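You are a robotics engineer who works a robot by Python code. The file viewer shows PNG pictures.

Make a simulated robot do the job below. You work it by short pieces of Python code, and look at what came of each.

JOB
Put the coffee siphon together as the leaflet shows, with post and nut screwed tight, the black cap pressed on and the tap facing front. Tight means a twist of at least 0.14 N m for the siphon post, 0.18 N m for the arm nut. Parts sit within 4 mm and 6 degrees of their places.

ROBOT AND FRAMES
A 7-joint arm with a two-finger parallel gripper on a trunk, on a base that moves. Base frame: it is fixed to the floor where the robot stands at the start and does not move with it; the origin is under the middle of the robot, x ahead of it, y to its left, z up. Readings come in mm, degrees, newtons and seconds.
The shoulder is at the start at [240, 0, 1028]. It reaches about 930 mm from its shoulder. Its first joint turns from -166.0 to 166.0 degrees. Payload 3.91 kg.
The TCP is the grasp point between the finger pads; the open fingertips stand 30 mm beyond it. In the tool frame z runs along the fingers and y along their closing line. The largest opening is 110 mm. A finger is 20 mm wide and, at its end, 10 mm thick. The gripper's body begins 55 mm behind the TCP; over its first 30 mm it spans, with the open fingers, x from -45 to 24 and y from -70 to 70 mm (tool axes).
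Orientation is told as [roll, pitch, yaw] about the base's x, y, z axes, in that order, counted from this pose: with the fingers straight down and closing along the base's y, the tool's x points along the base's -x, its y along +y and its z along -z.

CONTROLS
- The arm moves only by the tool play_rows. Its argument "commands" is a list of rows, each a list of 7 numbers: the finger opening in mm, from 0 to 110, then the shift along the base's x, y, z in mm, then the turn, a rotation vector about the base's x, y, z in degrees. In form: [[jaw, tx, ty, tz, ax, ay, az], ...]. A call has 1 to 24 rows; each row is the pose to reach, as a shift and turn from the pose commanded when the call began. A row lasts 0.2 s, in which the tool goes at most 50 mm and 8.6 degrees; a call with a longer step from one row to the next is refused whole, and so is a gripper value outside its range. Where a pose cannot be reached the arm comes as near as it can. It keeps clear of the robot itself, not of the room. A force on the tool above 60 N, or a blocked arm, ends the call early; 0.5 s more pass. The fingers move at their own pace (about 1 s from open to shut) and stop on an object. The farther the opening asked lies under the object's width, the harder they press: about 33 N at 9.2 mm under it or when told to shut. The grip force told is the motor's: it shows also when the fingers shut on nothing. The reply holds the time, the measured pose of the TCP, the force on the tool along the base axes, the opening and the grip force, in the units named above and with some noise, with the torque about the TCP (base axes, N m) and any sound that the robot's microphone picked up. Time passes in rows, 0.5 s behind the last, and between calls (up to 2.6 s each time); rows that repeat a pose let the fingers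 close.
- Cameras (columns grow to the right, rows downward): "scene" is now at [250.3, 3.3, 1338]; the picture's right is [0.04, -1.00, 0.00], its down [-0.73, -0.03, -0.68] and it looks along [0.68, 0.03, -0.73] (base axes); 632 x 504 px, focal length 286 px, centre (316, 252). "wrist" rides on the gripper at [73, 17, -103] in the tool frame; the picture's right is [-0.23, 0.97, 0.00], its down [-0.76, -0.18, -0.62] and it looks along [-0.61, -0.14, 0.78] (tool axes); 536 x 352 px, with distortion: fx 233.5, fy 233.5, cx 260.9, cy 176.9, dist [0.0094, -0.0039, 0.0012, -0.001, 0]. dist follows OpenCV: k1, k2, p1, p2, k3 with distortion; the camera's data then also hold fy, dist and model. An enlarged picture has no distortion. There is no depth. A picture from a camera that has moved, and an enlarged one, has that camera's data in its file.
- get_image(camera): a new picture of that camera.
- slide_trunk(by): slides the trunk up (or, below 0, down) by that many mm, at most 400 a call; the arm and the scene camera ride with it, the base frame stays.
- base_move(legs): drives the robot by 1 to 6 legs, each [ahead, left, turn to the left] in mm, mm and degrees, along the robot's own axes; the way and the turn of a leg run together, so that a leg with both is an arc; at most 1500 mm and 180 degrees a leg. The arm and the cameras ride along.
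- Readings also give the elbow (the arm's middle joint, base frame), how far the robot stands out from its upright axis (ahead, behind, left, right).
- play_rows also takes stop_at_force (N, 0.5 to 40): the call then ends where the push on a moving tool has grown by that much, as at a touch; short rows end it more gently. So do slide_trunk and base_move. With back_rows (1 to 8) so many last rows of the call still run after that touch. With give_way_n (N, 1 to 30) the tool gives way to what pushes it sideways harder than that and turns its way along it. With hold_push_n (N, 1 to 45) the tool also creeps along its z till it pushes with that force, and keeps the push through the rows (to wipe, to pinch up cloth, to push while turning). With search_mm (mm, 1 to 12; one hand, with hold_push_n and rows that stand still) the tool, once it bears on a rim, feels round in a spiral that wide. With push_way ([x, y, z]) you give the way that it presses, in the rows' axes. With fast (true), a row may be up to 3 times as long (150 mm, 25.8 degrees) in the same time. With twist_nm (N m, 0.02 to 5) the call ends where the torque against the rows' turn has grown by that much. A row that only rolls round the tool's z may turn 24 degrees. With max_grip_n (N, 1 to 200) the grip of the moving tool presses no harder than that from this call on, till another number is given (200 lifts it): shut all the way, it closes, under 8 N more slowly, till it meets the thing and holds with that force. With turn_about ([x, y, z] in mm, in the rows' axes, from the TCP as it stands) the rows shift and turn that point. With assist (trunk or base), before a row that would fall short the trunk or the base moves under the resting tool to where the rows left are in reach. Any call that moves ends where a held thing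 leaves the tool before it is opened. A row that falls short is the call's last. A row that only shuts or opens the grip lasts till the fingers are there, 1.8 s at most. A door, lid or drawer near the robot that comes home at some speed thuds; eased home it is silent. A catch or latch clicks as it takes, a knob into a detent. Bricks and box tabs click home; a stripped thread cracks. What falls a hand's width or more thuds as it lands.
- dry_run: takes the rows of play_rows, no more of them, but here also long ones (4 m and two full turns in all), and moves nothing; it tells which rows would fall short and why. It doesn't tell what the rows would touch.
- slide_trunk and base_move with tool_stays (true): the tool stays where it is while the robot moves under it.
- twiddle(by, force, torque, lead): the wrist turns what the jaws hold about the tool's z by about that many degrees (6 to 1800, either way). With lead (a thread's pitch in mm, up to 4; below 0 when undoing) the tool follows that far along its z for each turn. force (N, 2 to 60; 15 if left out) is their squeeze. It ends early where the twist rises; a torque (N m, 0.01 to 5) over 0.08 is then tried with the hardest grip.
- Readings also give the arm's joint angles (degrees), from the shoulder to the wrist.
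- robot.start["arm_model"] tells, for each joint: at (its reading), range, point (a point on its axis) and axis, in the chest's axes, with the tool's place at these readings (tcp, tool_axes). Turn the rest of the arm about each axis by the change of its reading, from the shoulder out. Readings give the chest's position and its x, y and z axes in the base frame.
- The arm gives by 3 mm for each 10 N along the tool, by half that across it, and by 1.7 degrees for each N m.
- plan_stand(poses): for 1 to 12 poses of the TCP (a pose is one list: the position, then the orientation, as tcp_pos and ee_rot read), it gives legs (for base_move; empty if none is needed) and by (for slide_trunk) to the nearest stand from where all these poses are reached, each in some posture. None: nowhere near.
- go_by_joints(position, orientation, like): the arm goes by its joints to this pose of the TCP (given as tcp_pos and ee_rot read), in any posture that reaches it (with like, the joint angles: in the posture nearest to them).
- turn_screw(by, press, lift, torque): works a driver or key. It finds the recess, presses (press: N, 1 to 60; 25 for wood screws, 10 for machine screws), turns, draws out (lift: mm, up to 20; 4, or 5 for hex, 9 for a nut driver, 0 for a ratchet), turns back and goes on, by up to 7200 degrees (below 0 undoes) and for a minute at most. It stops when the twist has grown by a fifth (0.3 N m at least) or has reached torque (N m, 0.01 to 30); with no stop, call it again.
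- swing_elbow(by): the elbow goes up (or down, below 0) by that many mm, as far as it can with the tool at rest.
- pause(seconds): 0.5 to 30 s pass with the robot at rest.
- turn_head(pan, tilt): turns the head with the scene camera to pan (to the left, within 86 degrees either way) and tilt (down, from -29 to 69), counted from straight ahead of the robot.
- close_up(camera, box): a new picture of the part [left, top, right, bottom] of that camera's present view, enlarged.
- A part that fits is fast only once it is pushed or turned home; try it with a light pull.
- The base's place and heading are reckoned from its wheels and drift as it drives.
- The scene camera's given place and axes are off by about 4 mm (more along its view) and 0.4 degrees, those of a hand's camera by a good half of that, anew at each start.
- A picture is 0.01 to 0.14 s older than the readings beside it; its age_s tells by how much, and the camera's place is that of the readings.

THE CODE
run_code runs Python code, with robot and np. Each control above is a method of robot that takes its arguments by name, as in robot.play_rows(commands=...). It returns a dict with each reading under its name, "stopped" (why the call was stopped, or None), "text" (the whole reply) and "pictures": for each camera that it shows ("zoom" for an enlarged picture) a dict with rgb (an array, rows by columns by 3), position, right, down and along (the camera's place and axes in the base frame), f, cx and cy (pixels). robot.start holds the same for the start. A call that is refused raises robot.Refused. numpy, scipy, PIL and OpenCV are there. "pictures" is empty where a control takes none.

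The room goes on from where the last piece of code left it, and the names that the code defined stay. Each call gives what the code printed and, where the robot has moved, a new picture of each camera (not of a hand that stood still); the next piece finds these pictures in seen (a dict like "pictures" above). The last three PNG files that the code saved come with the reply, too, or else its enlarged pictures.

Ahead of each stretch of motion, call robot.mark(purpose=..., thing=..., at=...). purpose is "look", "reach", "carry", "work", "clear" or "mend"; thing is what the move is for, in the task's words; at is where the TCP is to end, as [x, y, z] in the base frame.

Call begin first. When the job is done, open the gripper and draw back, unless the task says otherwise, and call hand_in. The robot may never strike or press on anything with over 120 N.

Request:
begin()

```text
The code runs in /workdir/runs/start0.
time: 0.0
tcp_pos: [473.4, 197.3, 962.8]
ee_rot: [-0.1, 0.1, -0.1]
contact_force: [0.5, 0.2, 0.1]
torque: [0.02, 0.01, -0.02]
gripper_width: 109.8
grip_force: 0.1
joint angles: [-107.1, 92.8, 64.5, 135.8, 69.2, 105.3, 147.8]
elbow: [164.9, 351.9, 1062.1]
trunk travel left (down, up): [-543.0, 140.0]
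robot x, y, heading: [1.5, -0.5, -0.1]
stands out: [524.0, 340.0, 423.0, 340.0]
chest position: [139.4, 0.1, 1027.9]
chest axes: [[1.0, 0.0, 0.0], [0.0, 1.0, 0.0], [0.0, 0.0, 1.0]]
head pan, tilt: [2.4, 47.1]
at 0 s; pictures: scene, wrist
```

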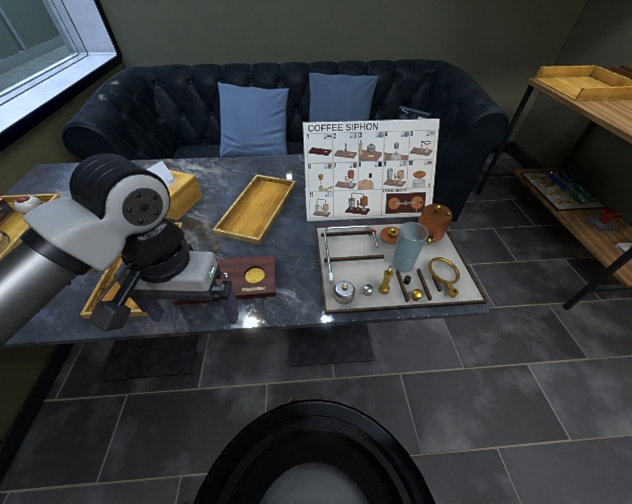

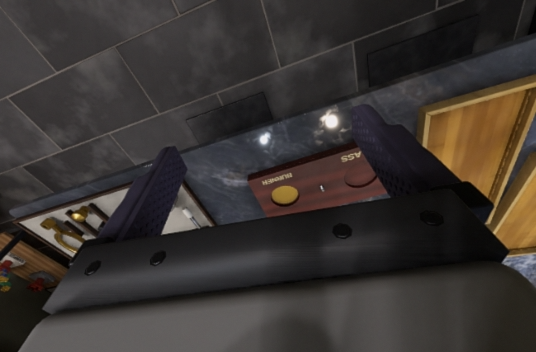

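```python
from PIL import Image
import os
print(robot.start.keys())
print(robot.start['arm_model'])
def zoom(cam, box, name=None):
    r = robot.close_up(camera=cam, box=box)
    p = r['pictures']['zoom']
    print(p['rgb'].shape, {k:v for k,v in p.items() if k!='rgb'})
    if name: Image.fromarray(p['rgb']).save(name)
    return p
z1 = zoom('scene',[298,114,446,226],'a.png')
z2 = zoom('scene',[310,195,495,320],'b.png')
z3 = zoom('scene',[160,235,300,325],'c.png')
```

```text
dict_keys(['stopped', 'text', 'time', 'tcp_pos', 'ee_rot', 'contact_force', 'torque', 'gripper_width', 'grip_force', 'joint angles', 'elbow', 'trunk travel left (down, up)', 'robot x, y, heading', 'stands out', 'chest position', 'chest axes', 'head pan, tilt', 'pictures', 'arm_model'])
{'at': [-107.11, 92.83, 64.54, 135.83, 69.21, 105.29, 147.82], 'range': [[-164.0, 164.0], [-66.0, 124.0], [-147.0, 147.0], [2.0, 147.0], [-164.0, 164.0], [-115.0, 115.0], [-172.0, 172.0]], 'point': [[100.0, 0.0, 100.0], [100.0, 0.0, 0.0], [68.3, 103.1, 5.3], [24.9, 352.3, 32.9], [133.7, 322.8, 75.4], [333.6, 197.1, 139.9], [333.6, 197.1, 69.9]], 'axis': [[0.0, 0.0, -1.0], [0.9557, 0.2943, 0.0], [-0.2939, 0.9546, 0.0494], [0.3977, 0.1691, -0.9018], [0.8165, -0.5136, 0.2637], [0.5325, 0.8464, -0.0001], [0.0, 0.0, -1.0]], 'slides': [False, False, False, False, False, False, False], 'tcp': [333.5, 197.1, -65.1], 'tool_axes': [[-1.0, -0.0001, 0.0], [-0.0001, 1.0, 0.0], [0.0, 0.0, -1.0]]}
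(504, 632, 3) {'position': array([ 250.3,    3.3, 1338. ]), 'right': array([ 0.0412, -0.9991,  0.    ]), 'down': array([-0.7323, -0.0302, -0.6804]), 'along': array([ 0.6798,  0.0281, -0.7329]), 'f': 1220.4, 'cx': 76.9, 'cy': 602.2, 'age_s': 0.105}
(504, 632, 3) {'position': array([ 250.3,    3.3, 1338. ]), 'right': array([ 0.0412, -0.9991,  0.    ]), 'down': array([-0.7323, -0.0302, -0.6804]), 'along': array([ 0.6798,  0.0281, -0.7329]), 'f': 976.3, 'cx': 20.5, 'cy': 233.2, 'age_s': 0.105}
(504, 632, 3) {'position': array([ 250.3,    3.3, 1338. ]), 'right': array([ 0.0412, -0.9991,  0.    ]), 'down': array([-0.7323, -0.0302, -0.6804]), 'along': array([ 0.6798,  0.0281, -0.7329]), 'f': 1290.1, 'cx': 704.2, 'cy': 125.6, 'age_s': 0.105}
at 0 s; pictures: a.png, b.png, c.png
```

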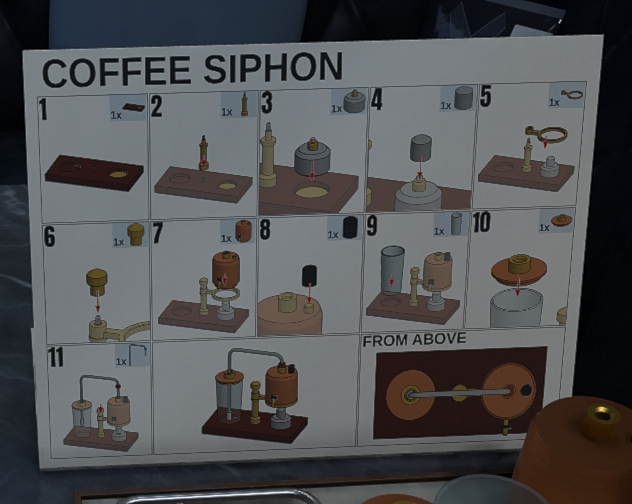

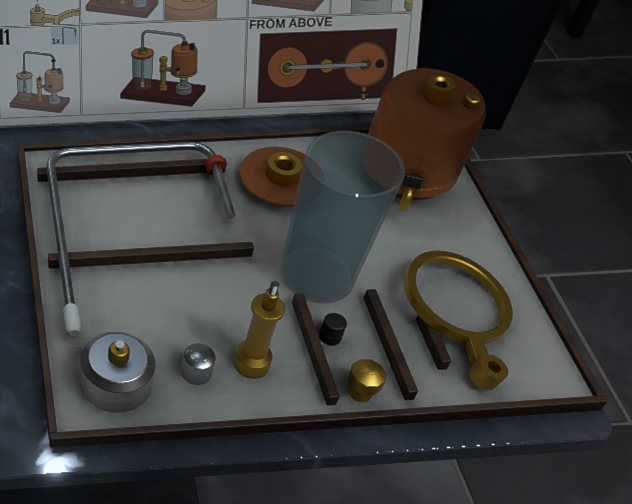

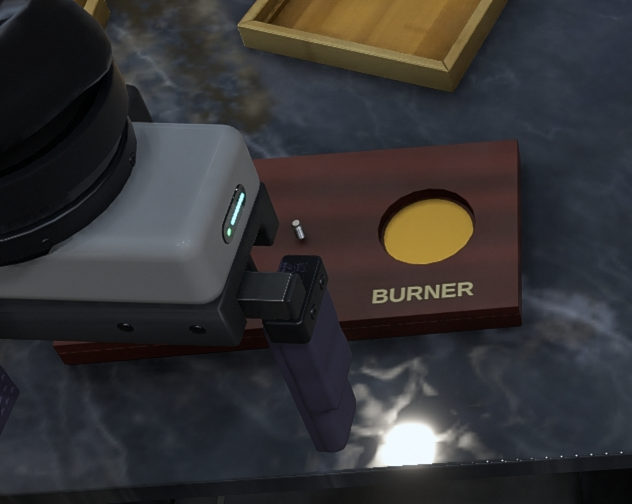

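```python
def zoom(cam, box, name=None, pr=False):
    r = robot.close_up(camera=cam, box=box)
    p = r['pictures']['zoom']
    if pr: print(p['rgb'].shape, {k:v for k,v in p.items() if k!='rgb'})
    if name: Image.fromarray(p['rgb']).save(name)
    return p
z1 = zoom('scene',[304,130,386,195],'a.png')
z2 = zoom('scene',[358,128,440,193],'b.png')
z3 = zoom('scene',[304,168,386,226],'c.png')
```

```text
at 0 s; pictures: a.png, b.png, c.png
```

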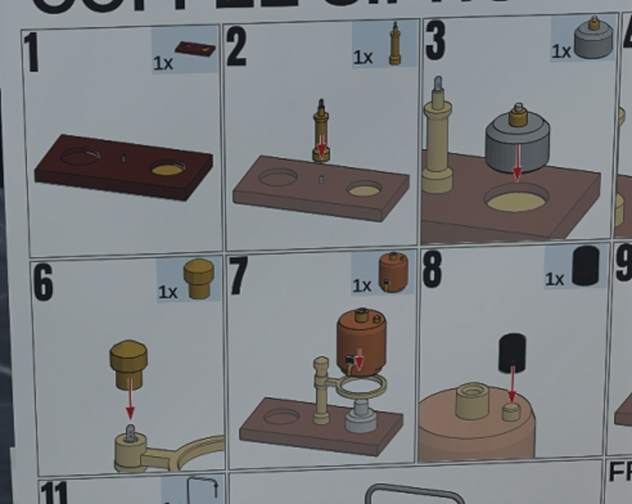

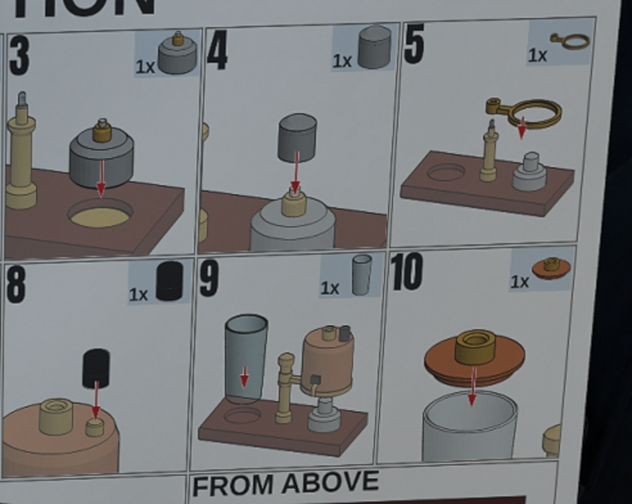

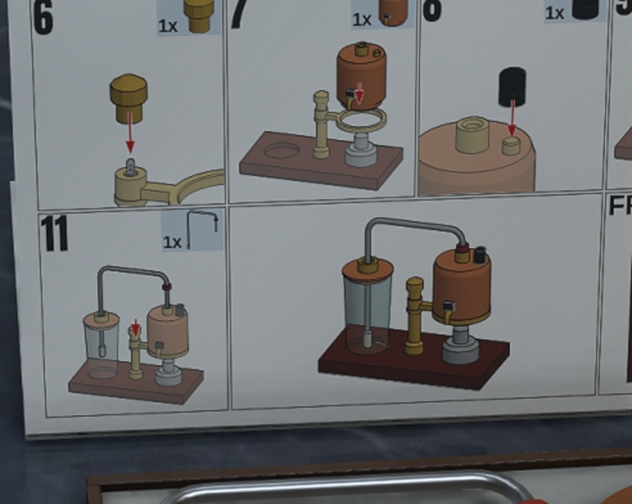

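```python
z1 = zoom('scene',[360,170,440,225],'a.png')
z2 = zoom('scene',[375,198,465,275],'b.png')
z3 = zoom('scene',[375,245,475,320],'c.png')
```

```text
at 0 s; pictures: a.png, b.png, c.png
```

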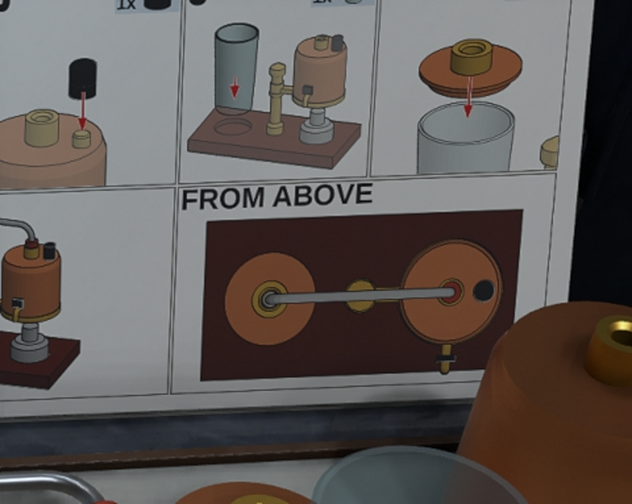

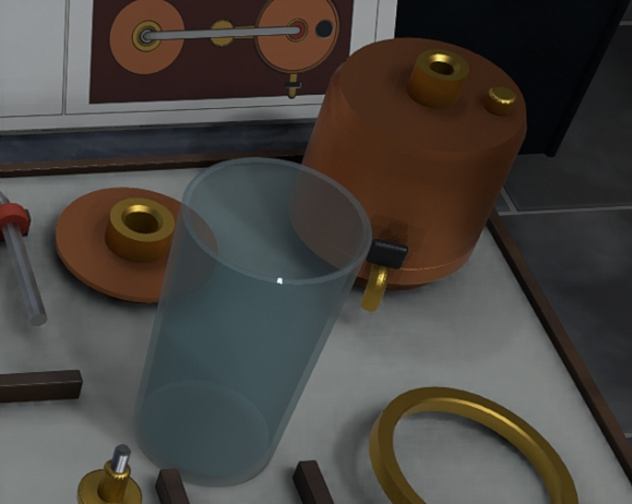

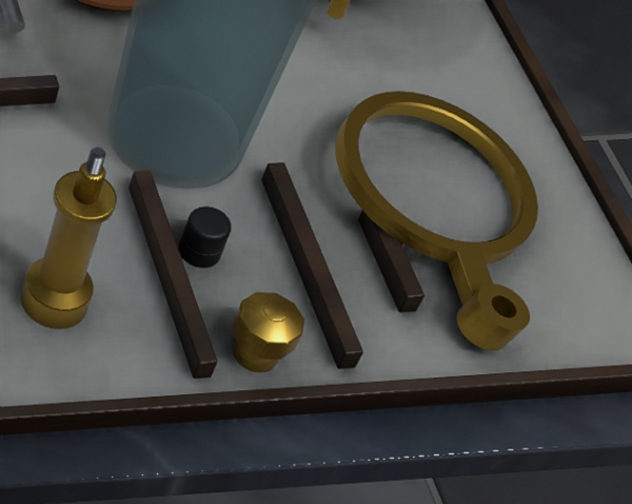

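```python
z1 = zoom('scene',[315,218,405,290],'a.png')
z2 = zoom('scene',[320,260,400,320],'b.png')
z3 = zoom('wrist',[235,130,395,235],'c.png',True)
print({k:v for k,v in robot.start['pictures']['wrist'].items() if k!='rgb'})
print({k:v for k,v in robot.start['pictures']['scene'].items() if k!='rgb'})
```

```text
(351, 536, 3) {'position': array([ 400.6,  214.2, 1064.7]), 'right': array([2.266e-01, 9.740e-01, 3.000e-04]), 'down': array([ 0.7622, -0.1775,  0.6224]), 'along': array([ 0.6063, -0.1409, -0.7827]), 'f': 780.9, 'cx': 87.2, 'cy': 156.8, 'age_s': 0.111}
{'position': array([ 400.6,  214.2, 1064.7]), 'right': array([2.266e-01, 9.740e-01, 3.000e-04]), 'down': array([ 0.7622, -0.1775,  0.6224]), 'along': array([ 0.6063, -0.1409, -0.7827]), 'f': 233.5, 'cx': 260.9, 'cy': 176.9, 'fy': 233.5, 'dist': array([ 0.0094, -0.0039,  0.0012, -0.001 ,  0.    ]), 'model': 'radial', 'age_s': 0.111}
{'position': array([ 250.3,    3.3, 1338. ]), 'right': array([ 0.0412, -0.9991,  0.    ]), 'down': array([-0.7323, -0.0302, -0.6804]), 'along': array([ 0.6798,  0.0281, -0.7329]), 'f': 285.8, 'cx': 316.0, 'cy': 252.0, 'age_s': 0.105}
at 0 s; pictures: a.png, b.png, c.png
```

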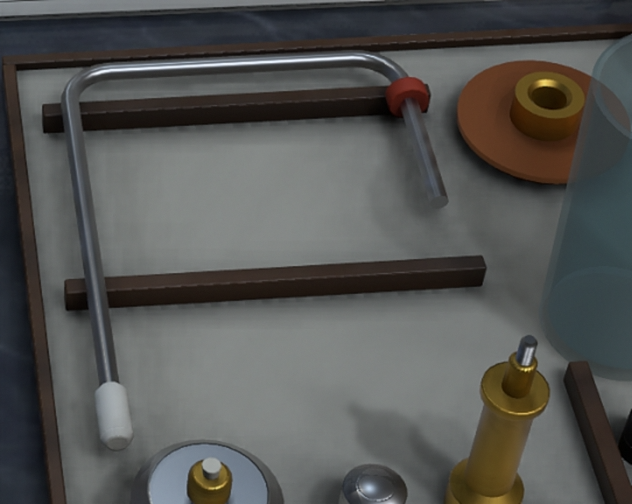

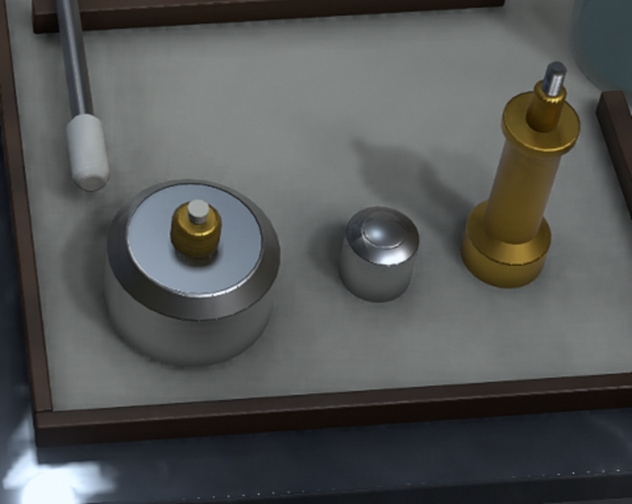

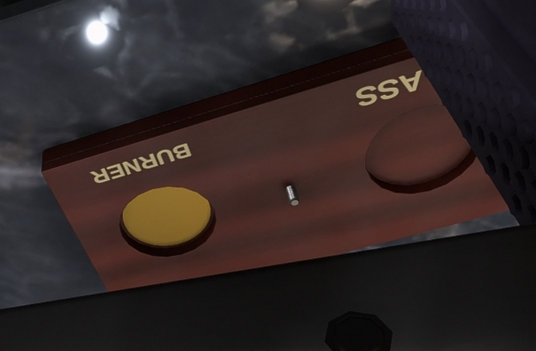

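```python
import cv2
from scipy.spatial.transform import Rotation as Rot
from scipy.optimize import least_squares
np.set_printoptions(precision=2, suppress=True, linewidth=160)
def ray(p,u,v):
    if 'dist' in p and p.get('dist') is not None:
        K=np.array([[p['f'],0,p['cx']],[0,p.get('fy',p['f']),p['cy']],[0,0,1]])
        x,y=cv2.undistortPoints(np.array([[[u,v]]],float),K,np.array(p['dist']))[0,0]
    else:
        x=(u-p['cx'])/p['f']; y=(v-p['cy'])/p['f']
    d=np.array(p['along'])+x*np.array(p['right'])+y*np.array(p['down'])
    return np.array(p['position'],float), d/np.linalg.norm(d)
def hit(p,u,v,z):
    o,d=ray(p,u,v); return o+d*(z-o[2])/d[2]
def tri(*obs):
    A=np.zeros((3,3));b=np.zeros(3);rs=[]
    for p,u,v in obs:
        o,d=ray(p,u,v);M=np.eye(3)-np.outer(d,d);A+=M;b+=M@o;rs.append((o,M))
    X=np.linalg.solve(A,b)
    return X,[round(float(np.linalg.norm(M@(X-o))),2) for o,M in rs]
def proj(p,X):
    X=np.atleast_2d(np.array(X,float))-np.array(p['position'])
    z=X@np.array(p['along']);x=X@np.array(p['right'])/z;y=X@np.array(p['down'])/z
    if 'dist' in p and p.get('dist') is not None:
        k1,k2,p1,p2,k3=p['dist'];r2=x*x+y*y;k=1+k1*r2+k2*r2**2+k3*r2**3
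        x,y=x*k+2*p1*x*y+p2*(r2+2*x*x),y*k+p1*(r2+2*y*y)+2*p2*x*y
    return np.squeeze(np.stack([x*p['f']+p['cx'],y*p['f']+p['cy']],-1))
S0_base = zoom('scene',[212,248,284,305],'a.png')
W0_base = zoom('wrist',[243,162,333,221],'b.png')
W0_tray = zoom('wrist',[10,170,230,290],'c.png')
```

```text
at 0 s; pictures: a.png, b.png, c.png
```

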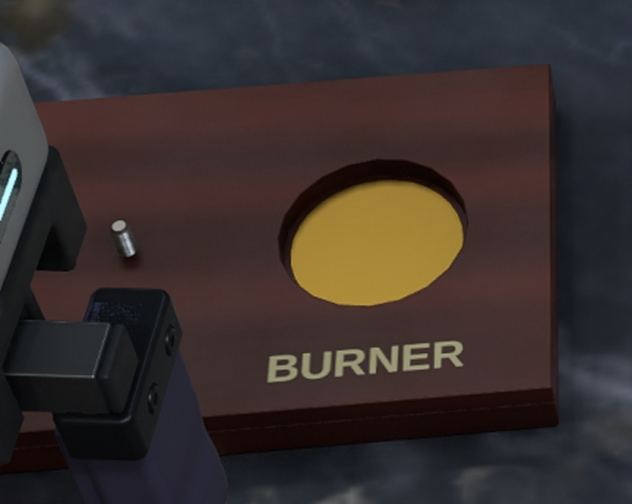

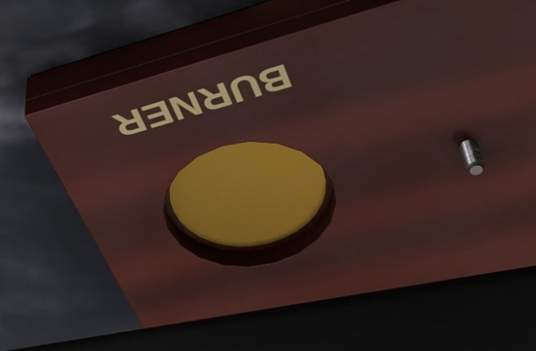

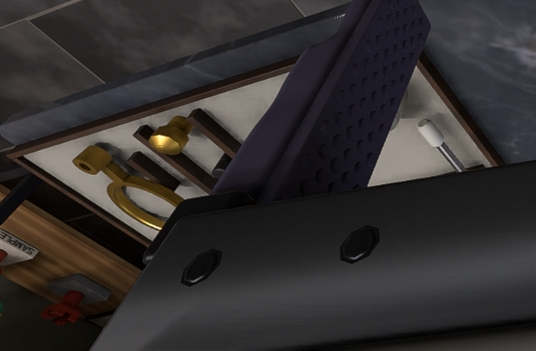

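```python
print('stud top',tri((S0_base,119,226),(W0_base,476,170)))
print('corner top',tri((S0_base,553,389),(W0_base,25,115)))
print('corner bot',tri((S0_base,558,425),(W0_base,29,77)))
print('B',tri((S0_base,268,383),(W0_base,288,64)))
print('R',tri((S0_base,464,367),(W0_base,113,115)))
S0_tray = zoom('scene',[310,195,495,320])
print('tray corner',tri((S0_tray,606,402),(W0_tray,7,152)))
print('hub hole',tri((S0_tray,496,367),(W0_tray,81,166)))
print('nut top',tri((S0_tray,369,371),(W0_tray,166,146)))
print('filter tip',tri((S0_tray,73,330),(W0_tray,425,124)))
```

```text
stud top (array([713.54, 262.32, 739.96]), [2.71, 2.71])
corner top (array([669.17, 126.06, 727.01]), [1.96, 1.96])
corner bot (array([669.04, 126.58, 708.16]), [2.16, 2.16])
B (array([668.1 , 210.1 , 726.69]), [1.95, 1.95])
R (array([675.52, 153.26, 727.25]), [2.15, 2.15])
tray corner (array([ 671.56, -419.18,  713.3 ]), [2.64, 2.64])
hub hole (array([ 686.01, -334.68,  733.58]), [2.36, 2.36])
nut top (array([ 676.74, -237.78,  737.01]), [1.76, 1.76])
filter tip (array([711.75, -18.97, 727.51]), [2.75, 2.75])
at 0 s; pictures: 017_zoom.png
```

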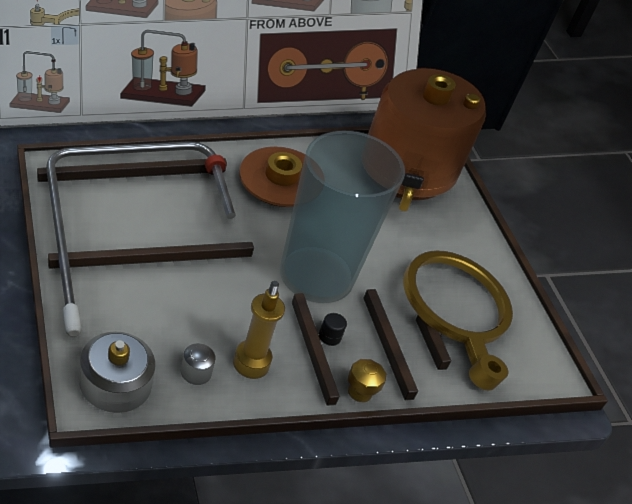

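```python
zt=712
for n,(u,v,z) in dict(post_foot=(253,362,zt),burner=(118,385,zt),bcap=(198,371,zt),blackcap=(332,335,zt),nut=(364,390,zt),glass=(318,273,zt),lid=(282,177,zt+8),boiler=(413,167,zt),ring=(458,295,zt+12),hub=(496,367,zt+22),pipeL=(52,152,zt+16),pipeR=(210,147,zt+16),pipeS=(231,214,zt+16),pipeF=(73,330,zt+16),trayFL=(20,146,zt+5),trayNL=(52,438,zt+5)).items():
    print(n,hit(S0_tray,u,v,z))
S0=robot.start['pictures']['scene']
for n,(u,v,z) in dict(plate1=(289,366,0),plate2=(374,361,0),plate3=(194,374,0),edge1=(100,337,706),edge2=(320,323,706),edge3=(487,310,706),leafL=(306,221,706),leafR=(430,216,706),ytray=(258,243,720),ltray=(112,318,720),ltray2=(150,250,720)).items():
    print(n,hit(S0,u,v,z))
poses=[[700,-140,790,0,0,0],[890,-380,820,0,0,0],[713,262,810,0,0,0],[713,350,850,0,0,0],[900,-100,760,0,0,0],[700,260,960,0,-90,0]]
print(robot.plan_stand(poses=poses)['text'])
```

```text
post_foot [ 701.54 -159.4   712.  ]
burner [675.79 -53.7  712.  ]
bcap [ 691.28 -115.87  712.  ]
blackcap [ 730.47 -225.52  712.  ]
nut [ 678.96 -240.71  712.  ]
glass [ 795.53 -225.15  712.  ]
lid [ 903.27 -208.51  720.  ]
boiler [ 930.31 -335.35  712.  ]
ring [ 766.13 -330.24  724.  ]
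hub [ 688.6  -334.94  734.  ]
pipeL [919.58   1.84 728.  ]
pipeR [ 932.49 -144.62  728.  ]
pipeS [ 846.37 -155.    728.  ]
pipeF [714.76 -18.51 728.  ]
trayFL [938.8   32.23 717.  ]
trayNL [624.42  -4.13 717.  ]
plate1 [761.64 150.44   0.  ]
plate2 [ 801.56 -247.71    0.  ]
plate3 [707.41 580.81  -0.  ]
edge1 [541.46 526.47 706.  ]
edge2 [599.58   7.93 706.  ]
edge3 [ 653.63 -414.52  706.  ]
leafL [976.93  66.91 706.  ]
leafR [1020.26 -354.71  706.  ]
ytray [853.56 204.65 720.  ]
ltray [584.48 513.15 720.  ]
ltray2 [811.31 519.86 720.  ]
legs: [[150.0, -75.0, 0.0]]
by: 0.0
at 0 s; pictures: scene, wrist
```

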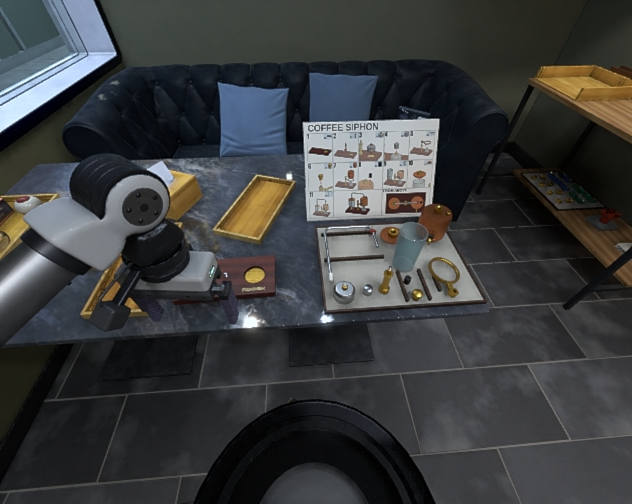

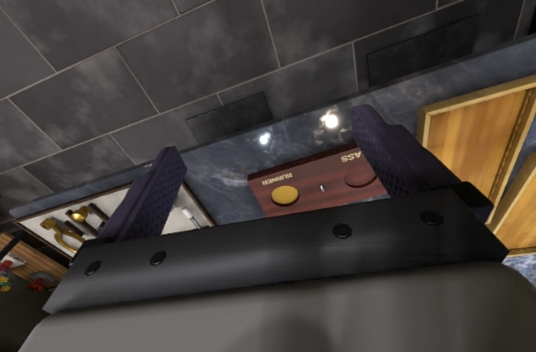

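```python
S0a = zoom('scene',[315,218,405,290]); S0b = zoom('scene',[320,260,400,320]); S0c = zoom('scene',[375,198,465,275]); S0d = zoom('scene',[375,245,475,320])
S0leaf=zoom('scene',[380,185,432,222]); S0leaf2=zoom('scene',[335,186,385,222])
def rd(r):
    print('t',r['time'],'pos',np.array(r['tcp_pos']),'rot',np.array(r['ee_rot']),'F',np.array(r['contact_force']),'T',np.array(r['torque']),'w',r['gripper_width'],'g',r['grip_force'],'stop',r['stopped'])
    print('   q',np.array(r['joint angles']),'elbow',r['elbow'],'chest',r['chest position'], 'base', r['robot x, y, heading'])
robot.mark(purpose='reach',thing='siphon post',at=[643,147,963])
r=robot.base_move(legs=[[170,-50,0]])
print(r['text'])
```

```text
time: 1.7
tcp_pos: [639.2, 147.3, 963.3]
ee_rot: [-0.1, 0.1, -0.1]
contact_force: [0.5, 0.4, -1.0]
torque: [0.01, 0.01, 0.02]
gripper_width: 109.8
grip_force: 0.0
joint angles: [-107.1, 92.8, 64.5, 135.8, 69.2, 105.3, 147.8]
elbow: [328.5, 302.9, 1061.0]
trunk travel left (down, up): [-543.0, 140.0]
robot x, y, heading: [169.0, -50.0, -0.2]
stands out: [524.0, 340.0, 423.0, 340.0]
chest position: [306.0, -49.2, 1027.3]
chest axes: [[1.0, 0.0, -0.0001], [0.0, 1.0, 0.0001], [0.0001, -0.0001, 1.0]]
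head pan, tilt: [2.4, 47.1]
at 2 s; pictures: scene, wrist, 023_zoom.png, 024_zoom.png, 025_zoom.png
```

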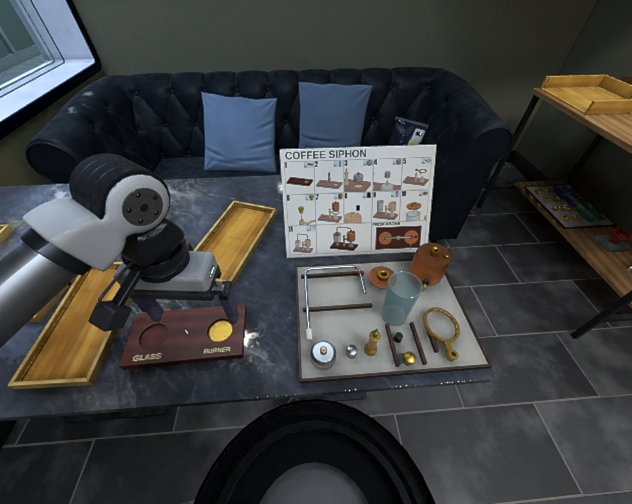

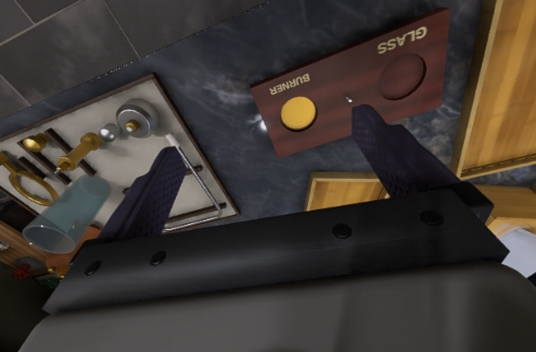

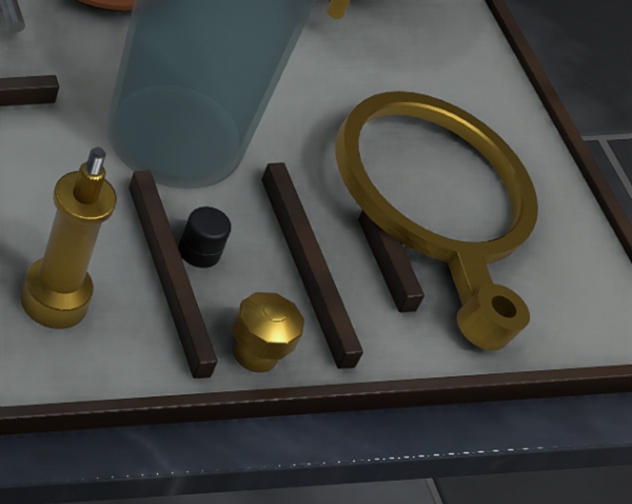

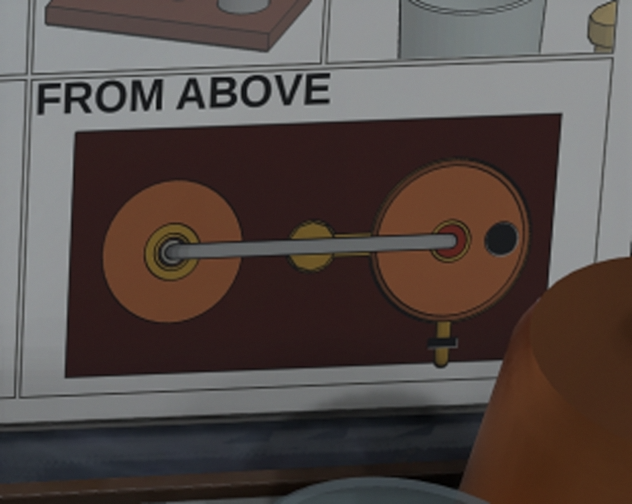

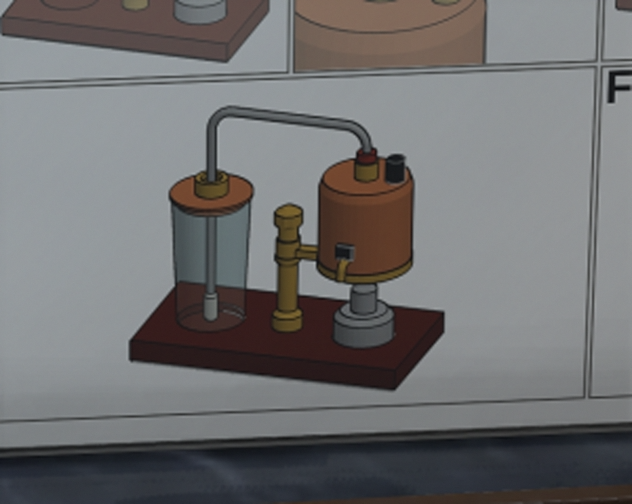

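```python
R1=r
S1=seen['scene']; W1=seen['wrist']
S1_baseL=zoom('scene',[115,300,205,372],'a.png')
S1_baseR=zoom('scene',[170,298,255,366],'b.png')
W1_baseR=zoom('wrist',[243,62,363,162],'c.png')
W1_baseL=zoom('wrist',[338,2,468,122])
```

```text
at 2 s; pictures: a.png, b.png, c.png
```

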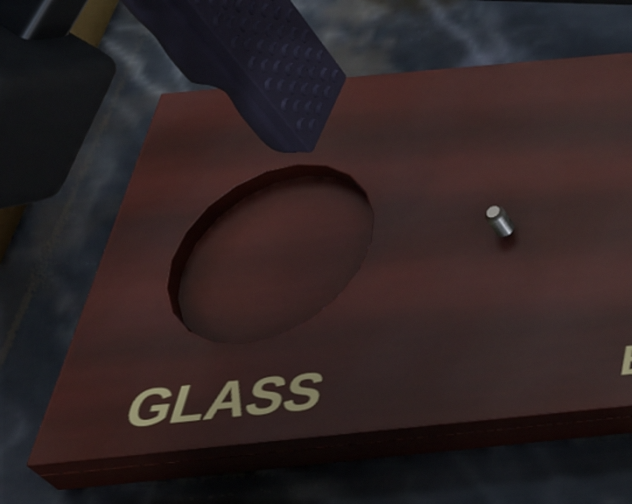

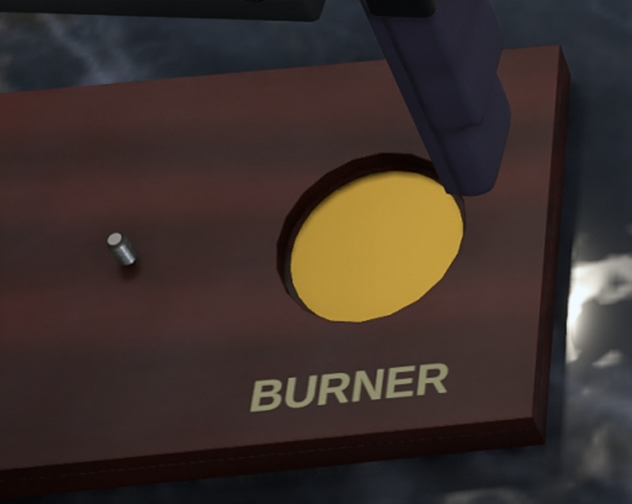

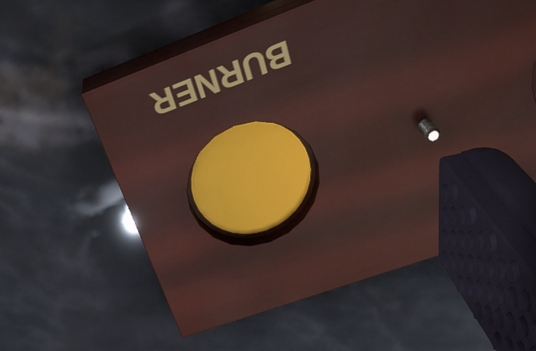

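```python
Image.fromarray(W1_baseL['rgb']).save('a.png')
S1_t1=zoom('scene',[295,312,395,388],'b.png')
W1_t1=zoom('wrist',[52,68,182,185],'c.png')
```

```text
at 2 s; pictures: a.png, b.png, c.png
```

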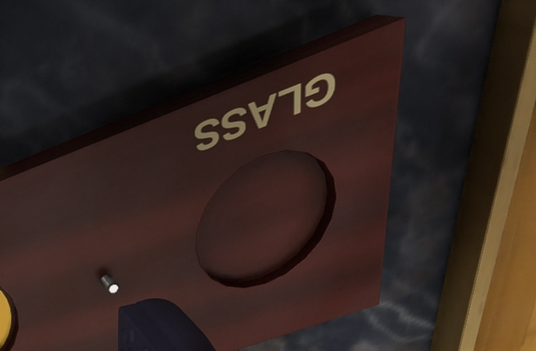

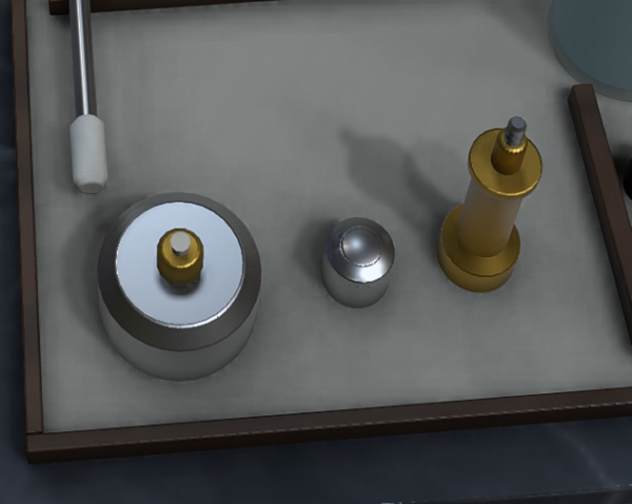

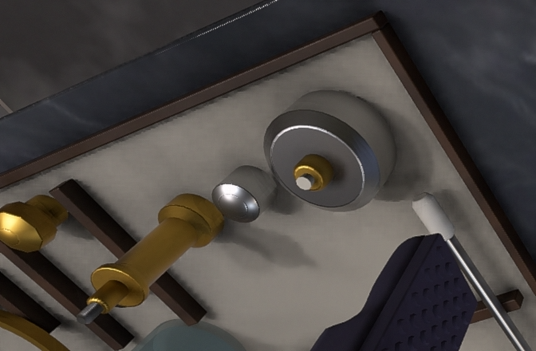

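```python
S1_t2=zoom('scene',[380,298,496,382],'a.png')
S1_t3=zoom('scene',[364,238,464,328],'b.png')
S1_t4=zoom('scene',[290,256,395,345],'c.png')
W1_t2=zoom('wrist',[0,120,130,270])
W1_t3=zoom('wrist',[140,125,250,240])
```

```text
at 2 s; pictures: a.png, b.png, c.png
```

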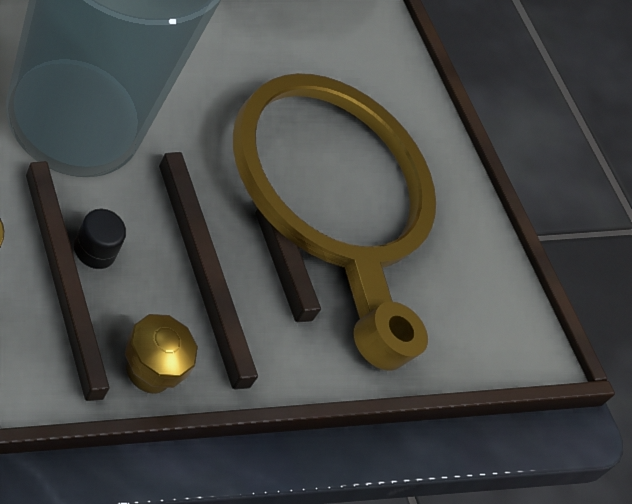

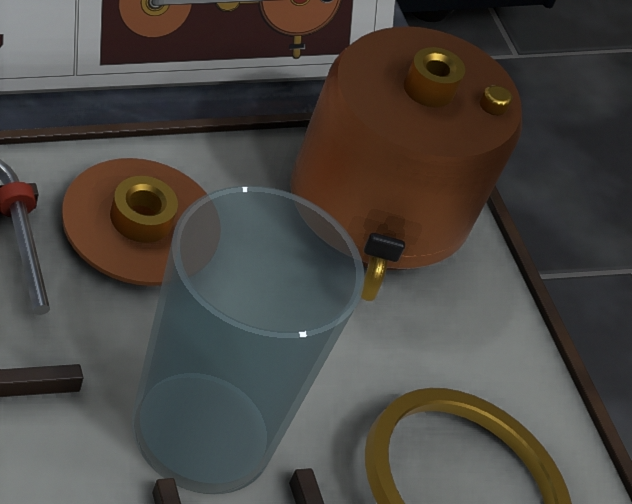

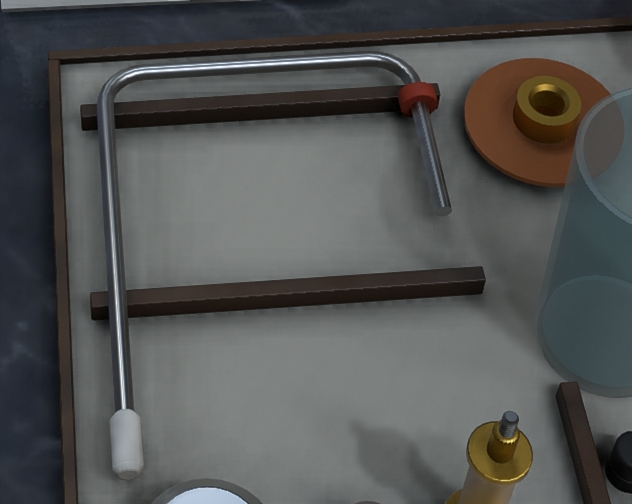

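```python
def zoom(cam, box, name=None):
    r = robot.close_up(camera=cam, box=[float(b) for b in box])
    p = dict(r['pictures']['zoom']); p['cam']=cam; p['stand']=1
    if name: Image.fromarray(p['rgb']).save(name)
    return p
for n,p in list(globals().items()):
    if isinstance(p,dict) and 'rgb' in p and n[:2] in('S0','S1','W0','W1'):
        p['cam']='scene' if n[0]=='S' else 'wrist'; p['stand']=int(n[1])
CAL={'scene':np.zeros(6),'wrist':np.zeros(6),'st0':np.zeros(3)}
def C(p,cal=None):
    cal=cal or CAL
    c=cal[p['cam']]
    M=np.array([p['right'],p['down'],p['along']]).T
    U,_,Vt=np.linalg.svd(M);M=U@Vt
    o=np.array(p['position'])+M@c[:3]
    M=M@Rot.from_rotvec(np.radians(c[3:])).as_matrix()
    if p['stand']==0:
        s=cal['st0'];Rz=Rot.from_euler('z',s[2],degrees=True).as_matrix()
        o=Rz@o+np.array([s[0],s[1],0]);M=Rz@M
    q={k:v for k,v in p.items()}
    q.update(position=o,right=M[:,0],down=M[:,1],along=M[:,2]);return q
OBS={
'stud':[(S0_base,119,226),(W0_base,476,170),(S1_baseL,493,213),(S1_baseR,114,240),(W1_baseR,433,135),(W1_baseL,113,289)],
'cNR':[(S0_base,553,389),(W0_base,25,115),(S1_baseR,532,417),(W1_baseR,82,94)],
'cNRb':[(S0_base,558,425),(W0_base,29,77),(S1_baseR,544,443),(W1_baseR,84,79)],
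'cFR':[(S0_base,550,65),(S1_baseR,560,45),(W1_baseR,184,336)],
'cNL':[(S1_baseL,27,465),(W1_baseL,405,17)],
'cFL':[(S1_baseL,161,95),(W1_baseL,379,303)],
'B':[(S0_base,268,383),(W0_base,288,64),(S1_baseR,249,412),(W1_baseR,286,40)],
'R':[(S0_base,464,367),(W0_base,113,115),(S1_baseR,446,392),(W1_baseR,149,94)],
'wick':[(S0b,198,208),(S1_t1,180,241),(W1_t1,303,183)],
'posttop':[(S0b,556,68),(S1_t1,517,124),(W1_t1,84,318)],
'nuttop':[(S0d,272,315),(S1_t2,166,339)],
'hub':[(S0d,504,306),(S1_t2,401,328),(W0_tray,81,166)],
'boilerhole':[(S0c,443,65),(S1_t3,439,66)],
'lidhole':[(S0c,141,216),(S1_t3,145,199)],
'nipple':[(S0c,502,95),(S1_t3,498,95)],
}
SAMEZ=[['cNR','cFR','cNL','cFL','B','R']]
PTS={}
def ba(verbose=True):
    names=list(OBS)
    X0=[tri(*[(C(p),u,v) for p,u,v in OBS[n]])[0] for n in names]
    x0=np.concatenate([CAL['scene'],CAL['wrist'],CAL['st0']]+X0)
    def un(x): return {'scene':x[:6],'wrist':x[6:12],'st0':x[12:15]},dict(zip(names,x[15:].reshape(-1,3)))
    def res(x,det=False):
        cal,P=un(x);out=[];cache={};D={}
        for n in names:
            for p,u,v in OBS[n]:
                if id(p) not in cache: cache[id(p)]=C(p,cal)
                q=cache[id(p)]
                dist=np.linalg.norm(P[n]-q['position'])
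                e=(proj(q,P[n])-[u,v])*dist/q['f']
                s=np.hypot(0.3,1.0*dist/q['f'])
                out+=list(e/s);D.setdefault(n,[]).append(round(float(np.linalg.norm(e)),1))
        for g in SAMEZ:
            zs=np.array([P[n][2] for n in g]);out+=list((zs-zs.mean())/0.3)
        out+=list(cal['scene']/[3,3,5,.35,.35,.35])+list(cal['wrist']/[2,2,3,.22,.22,.22])+list(cal['st0']/[4,4,.3])
        return D if det else np.array(out)
    s=least_squares(res,x0,loss='soft_l1',f_scale=2)
    cal,P=un(s.x);CAL.update(cal);PTS.update(P)
    cov=np.linalg.inv(s.jac.T@s.jac);sd=np.sqrt(np.diag(cov))
    print({k:v for k,v in CAL.items()});print('sd',sd[:15],'cost',s.cost)
    D=res(s.x,True)
    if verbose:
        for i,n in enumerate(names): print(n,P[n],'sd',sd[15+3*i:18+3*i],D[n])
ba()
```

```text
{'scene': array([ 0.91,  1.42,  2.04, -0.1 ,  0.07, -0.07]), 'wrist': array([ 0.45,  0.5 , -0.99, -0.12, -0.03, -0.02]), 'st0': array([-0.8 ,  0.19,  0.05])}
sd [2.5  2.14 3.8  0.15 0.19 0.18 1.88 1.79 2.74 0.16 0.19 0.18 1.91 1.12 0.06] cost 9.015450382702342
stud [715.12 262.76 736.03] sd [3.18 2.78 5.27] [0.3, 0.1, 0.2, 0.1, 0.2, 0.6]
cNR [670.46 125.7  723.41] sd [2.76 2.19 5.28] [0.4, 0.2, 0.3, 0.3]
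cNRb [670.66 126.01 703.91] sd [2.8  2.23 5.51] [0.0, 0.1, 0.1, 0.0]
cFR [797.97 144.59 723.35] sd [3.82 2.34 5.29] [0.3, 0.2, 0.8]
cNL [633.07 381.26 723.42] sd [2.74 3.89 5.29] [0.2, 0.3]
cFL [760.1  399.85 723.4 ] sd [3.66 4.13 5.29] [0.2, 0.3]
B [668.68 209.93 723.41] sd [2.78 2.46 5.28] [0.3, 0.7, 0.3, 0.4]
R [676.89 152.94 723.44] sd [2.81 2.23 5.28] [0.1, 0.0, 0.3, 0.3]
wick [675.02 -52.49 760.69] sd [2.83 2.85 4.89] [0.1, 0.1, 0.3]
posttop [ 697.61 -158.3   807.12] sd [3.02 3.74 4.47] [0.3, 0.4, 0.2]
nuttop [ 677.77 -239.69  733.62] sd [3.35 4.7  5.99] [0.2, 0.2]
hub [ 684.82 -332.79  735.73] sd [3.25 5.71 5.59] [0.1, 0.5, 2.0]
boilerhole [ 910.92 -322.98  822.5 ] sd [6.29 5.93 5.97] [0.0, 0.0]
lidhole [ 894.74 -205.92  742.81] sd [5.87 4.58 6.59] [0.3, 0.3]
nipple [ 904.09 -350.14  812.31] sd [6.2  6.26 6.07] [0.1, 0.1]
at 2 s; pictures: none, as the robot has not moved
```

```python
for i in range(3):
    g=robot.get_image(camera='wrist')
    print(g.keys(), g['text']); print({k:v for k,v in g['pictures']['wrist'].items() if k in('position','along','right')})
def circ(c,r,n=72):
    a=np.linspace(0,2*np.pi,n)
    return np.array(c)+r*np.stack([np.cos(a),np.sin(a),0*a],1)
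def draw(p,curves,name,scale=2,col=(255,0,0)):
    q=C(p);im=cv2.resize(p['rgb'],None,fx=scale,fy=scale,interpolation=cv2.INTER_CUBIC).copy()
    for cv in curves:
        uv=np.atleast_2d(proj(q,cv));uv=(uv+0.5)*scale-0.5
        if len(uv)==1: cv2.drawMarker(im,tuple(int(round(t)) for t in uv[0]),col,cv2.MARKER_CROSS,12,1)
        else: cv2.polylines(im,[np.round(uv*16).astype(np.int32)],False,col,1,cv2.LINE_AA,4)
    Image.fromarray(im).save(name)
def zat(cam,X,half,name=None):
    p=dict(seen[cam]);p['cam']=cam;p['stand']=1
    g=robot.get_image(camera=cam)['pictures'][cam];p=dict(g);p['cam']=cam;p['stand']=1
    u,v=proj(C(p),X);H,W=p['rgb'].shape[:2]
    d=np.dot(np.array(X)-p['position'],p['along']);h=max(half*p['f']/d,H/12);w=h*W/H
    h=min(h,H/2);w=min(w,W/2)
    u=np.clip(u,w,W-w);v=np.clip(v,h,H-h)
    return zoom(cam,[u-w,v-h,u+w,v+h],name)
S1_post=zat('scene',[697.6,-158.3,760],40,'a.png')
W1_post=zat('wrist',[697.6,-158.3,760],40,'b.png')
x,y=697.6,-158.3
cs=[circ([x,y,z],r) for z,r in[(708,14),(722,14),(782,12.5),(797,5),(807,3)]]
draw(S1_post,cs,'a.png');draw(W1_post,cs,'b.png')
```

```text
dict_keys(['stopped', 'text', 'taken', 'pictures']) taken
{'position': array([ 567. ,  165.7, 1064.5]), 'right': array([0.23, 0.97, 0.  ]), 'along': array([ 0.61, -0.14, -0.78])}
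dict_keys(['stopped', 'text', 'taken', 'pictures']) taken
{'position': array([ 567. ,  165.7, 1064.5]), 'right': array([0.23, 0.97, 0.  ]), 'along': array([ 0.61, -0.14, -0.78])}
dict_keys(['stopped', 'text', 'taken', 'pictures']) taken
{'position': array([ 567. ,  165.7, 1064.5]), 'right': array([0.23, 0.97, 0.  ]), 'along': array([ 0.61, -0.14, -0.78])}
at 2 s; pictures: a.png, b.png
```

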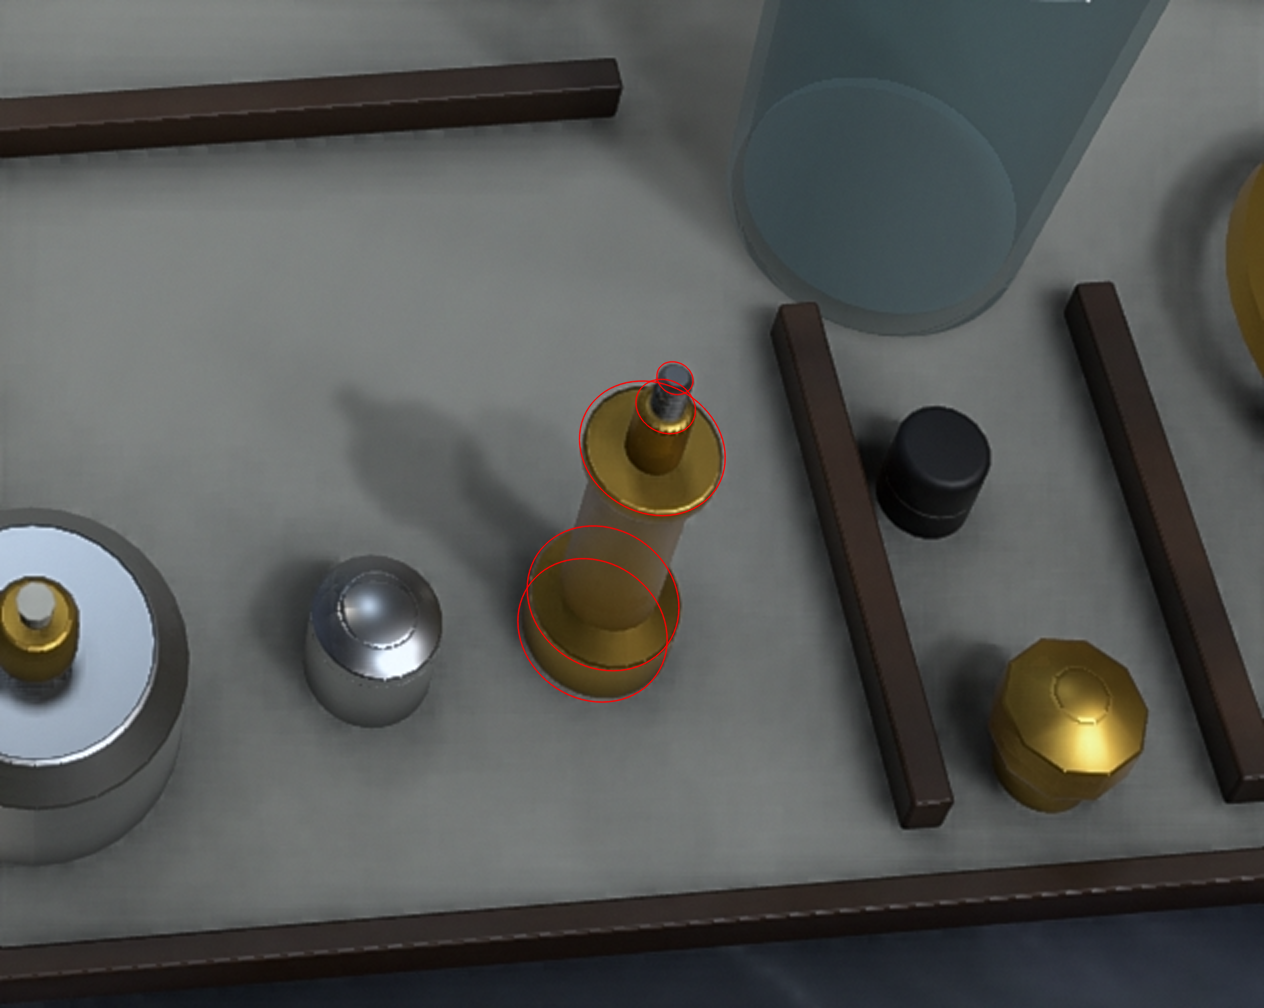

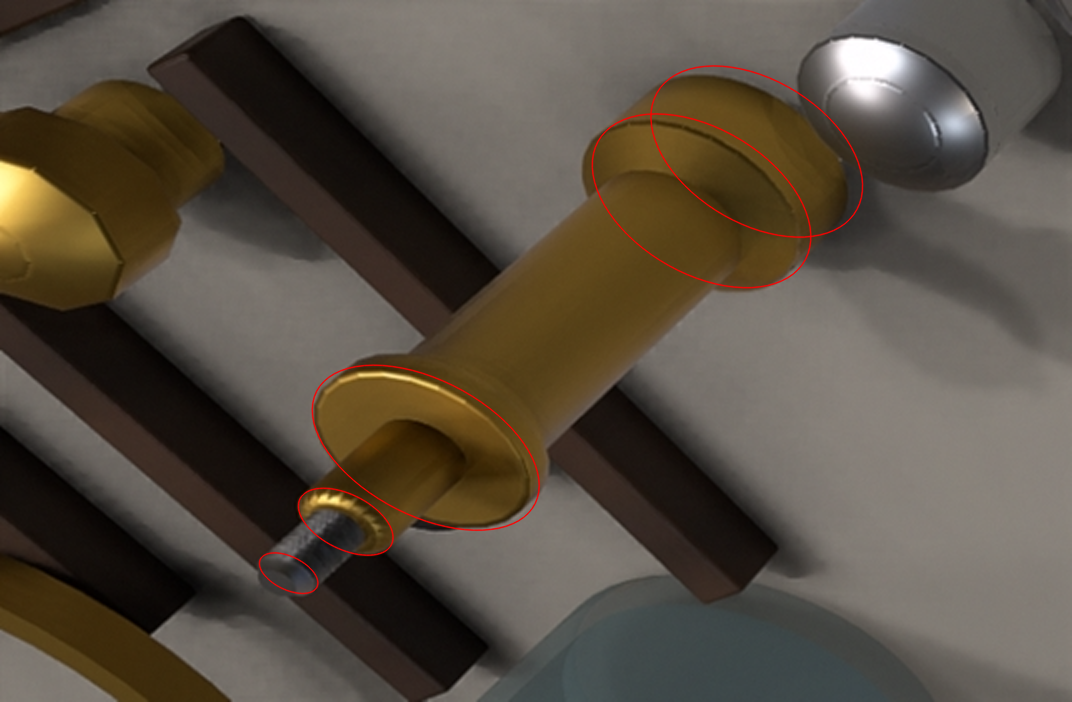

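```python
R0=np.diag([-1.,1,-1])
def Rrpy(rpy): return Rot.from_euler('xyz',rpy,degrees=True)
def toolR(rpy): return Rrpy(rpy).as_matrix()@R0
LAST=R1; JAW=110.
def cur(): return np.array(LAST['tcp_pos'],float),Rrpy(LAST['ee_rot'])
def tag(r):
    global LAST
    if 'tcp_pos' in r: LAST=r
    for c,p in r.get('pictures',{}).items():
        p['cam']=c;p['stand']=1
    return r
def plan(wps,jaw=None,step=42,astep=7.5,start=None,ease=True,rounding=25):
    """wps: list of (pos, rpy) ; smooth path; returns rows relative to start"""
    p0,r0=start or cur()
    P=[p0]+[np.array(w[0],float) for w in wps]
    Rs=[r0]
    for w in wps: Rs.append(Rs[-1] if w[1] is None else Rrpy(w[1]))
    # dense polyline in 'row units'
    dp=[];dr=[]
    for i in range(len(P)-1):
        rv=(Rs[i+1]*Rs[i].inv()).as_rotvec()
        n=max(2,int(max(np.linalg.norm(P[i+1]-P[i]),np.degrees(np.linalg.norm(rv))*step/astep)))
        for t in np.arange(n)/n:
            dp.append(P[i]+t*(P[i+1]-P[i]));dr.append((Rot.from_rotvec(t*rv)*Rs[i]*r0.inv()).as_rotvec())
    dp.append(P[-1]);dr.append((Rs[-1]*r0.inv()).as_rotvec())
    D=np.hstack([np.array(dp)-p0,np.degrees(np.array(dr))])
    if len(wps)>1 and rounding:
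        S=D.copy();N=len(D)
        for i in range(N):
            k=min(rounding,i,N-1-i);S[i]=D[i-k:i+k+1].mean(0)
        D=S
    d=np.diff(D,axis=0);s=np.concatenate([[0],np.cumsum(np.maximum(np.linalg.norm(d[:,:3],axis=1)/step,np.linalg.norm(d[:,3:],axis=1)/astep))])
    L=s[-1]
    n=max(1,int(np.ceil(L)))
    if ease and L>0.5:
        n=int(np.ceil(L))+2
        w=np.ones(n);w[0]=0.5;w[-1]=0.3;w[-2]=min(w[-2],0.7)
        if n==3: w=np.array([.7,1,.5])
        t=np.cumsum(w)/w.sum()*L
    else: t=np.arange(1,n+1)/n*L
    rows=np.stack([np.interp(t,s,D[:,k]) for k in range(6)],1) if L>0 else D[-1:]
    j=JAW if jaw is None else jaw
    return [[float(j)]+[float(v) for v in r] for r in rows]
def play(rows,show=True,**kw):
    global JAW
    r=tag(robot.play_rows(commands=rows,**kw));JAW=rows[-1][0]
    if show: rd(r)
    return r
def go(wps,jaw=None,step=42,astep=7.5,ease=True,hold=0,rounding=25,**kw):
    rows=plan(wps,jaw,step,astep,ease=ease,rounding=rounding)
    rows+= [rows[-1]]*hold
    assert len(rows)<=24,len(rows)
    return play(rows,**kw)
rows=plan([([697.6,-158.3,858],[0,0,0])],jaw=50)
print(np.array(rows)); print(robot.dry_run(commands=rows)['text'])
robot.mark(purpose='reach',thing='siphon post',at=[697.6,-158.3,775])
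r=play(rows)
```

```text
[[  50.      3.44  -17.98   -6.19    0.01   -0.01    0.01]
 [  50.     10.31  -53.93  -18.58    0.02   -0.02    0.02]
 [  50.     17.18  -89.88  -30.97    0.03   -0.03    0.03]
 [  50.     24.05 -125.84  -43.36    0.04   -0.04    0.04]
 [  50.     30.92 -161.79  -55.75    0.05   -0.05    0.05]
 [  50.     37.79 -197.74  -68.14    0.06   -0.06    0.06]
 [  50.     44.66 -233.69  -80.52    0.08   -0.08    0.08]
 [  50.     51.53 -269.65  -92.91    0.09   -0.09    0.09]
 [  50.     56.34 -294.81 -101.58    0.1    -0.1     0.1 ]
 [  50.     58.4  -305.6  -105.3     0.1    -0.1     0.1 ]]
every row is in reach
t 4.3 pos [ 697.6 -157.   858.4] rot [0.  0.2 0. ] F [-0.4  0.1 -0.1] T [0.   0.02 0.01] w 49.7 g 0.0 stop None
   q [-50.3 103.7  88.1 140.1  79.6  80.9  90.8] elbow [655.6, 195.5, 1112.4] chest [306.5, -49.3, 1027.4] base [162.6, -54.4, -0.1]
at 4 s; pictures: scene, wrist
```

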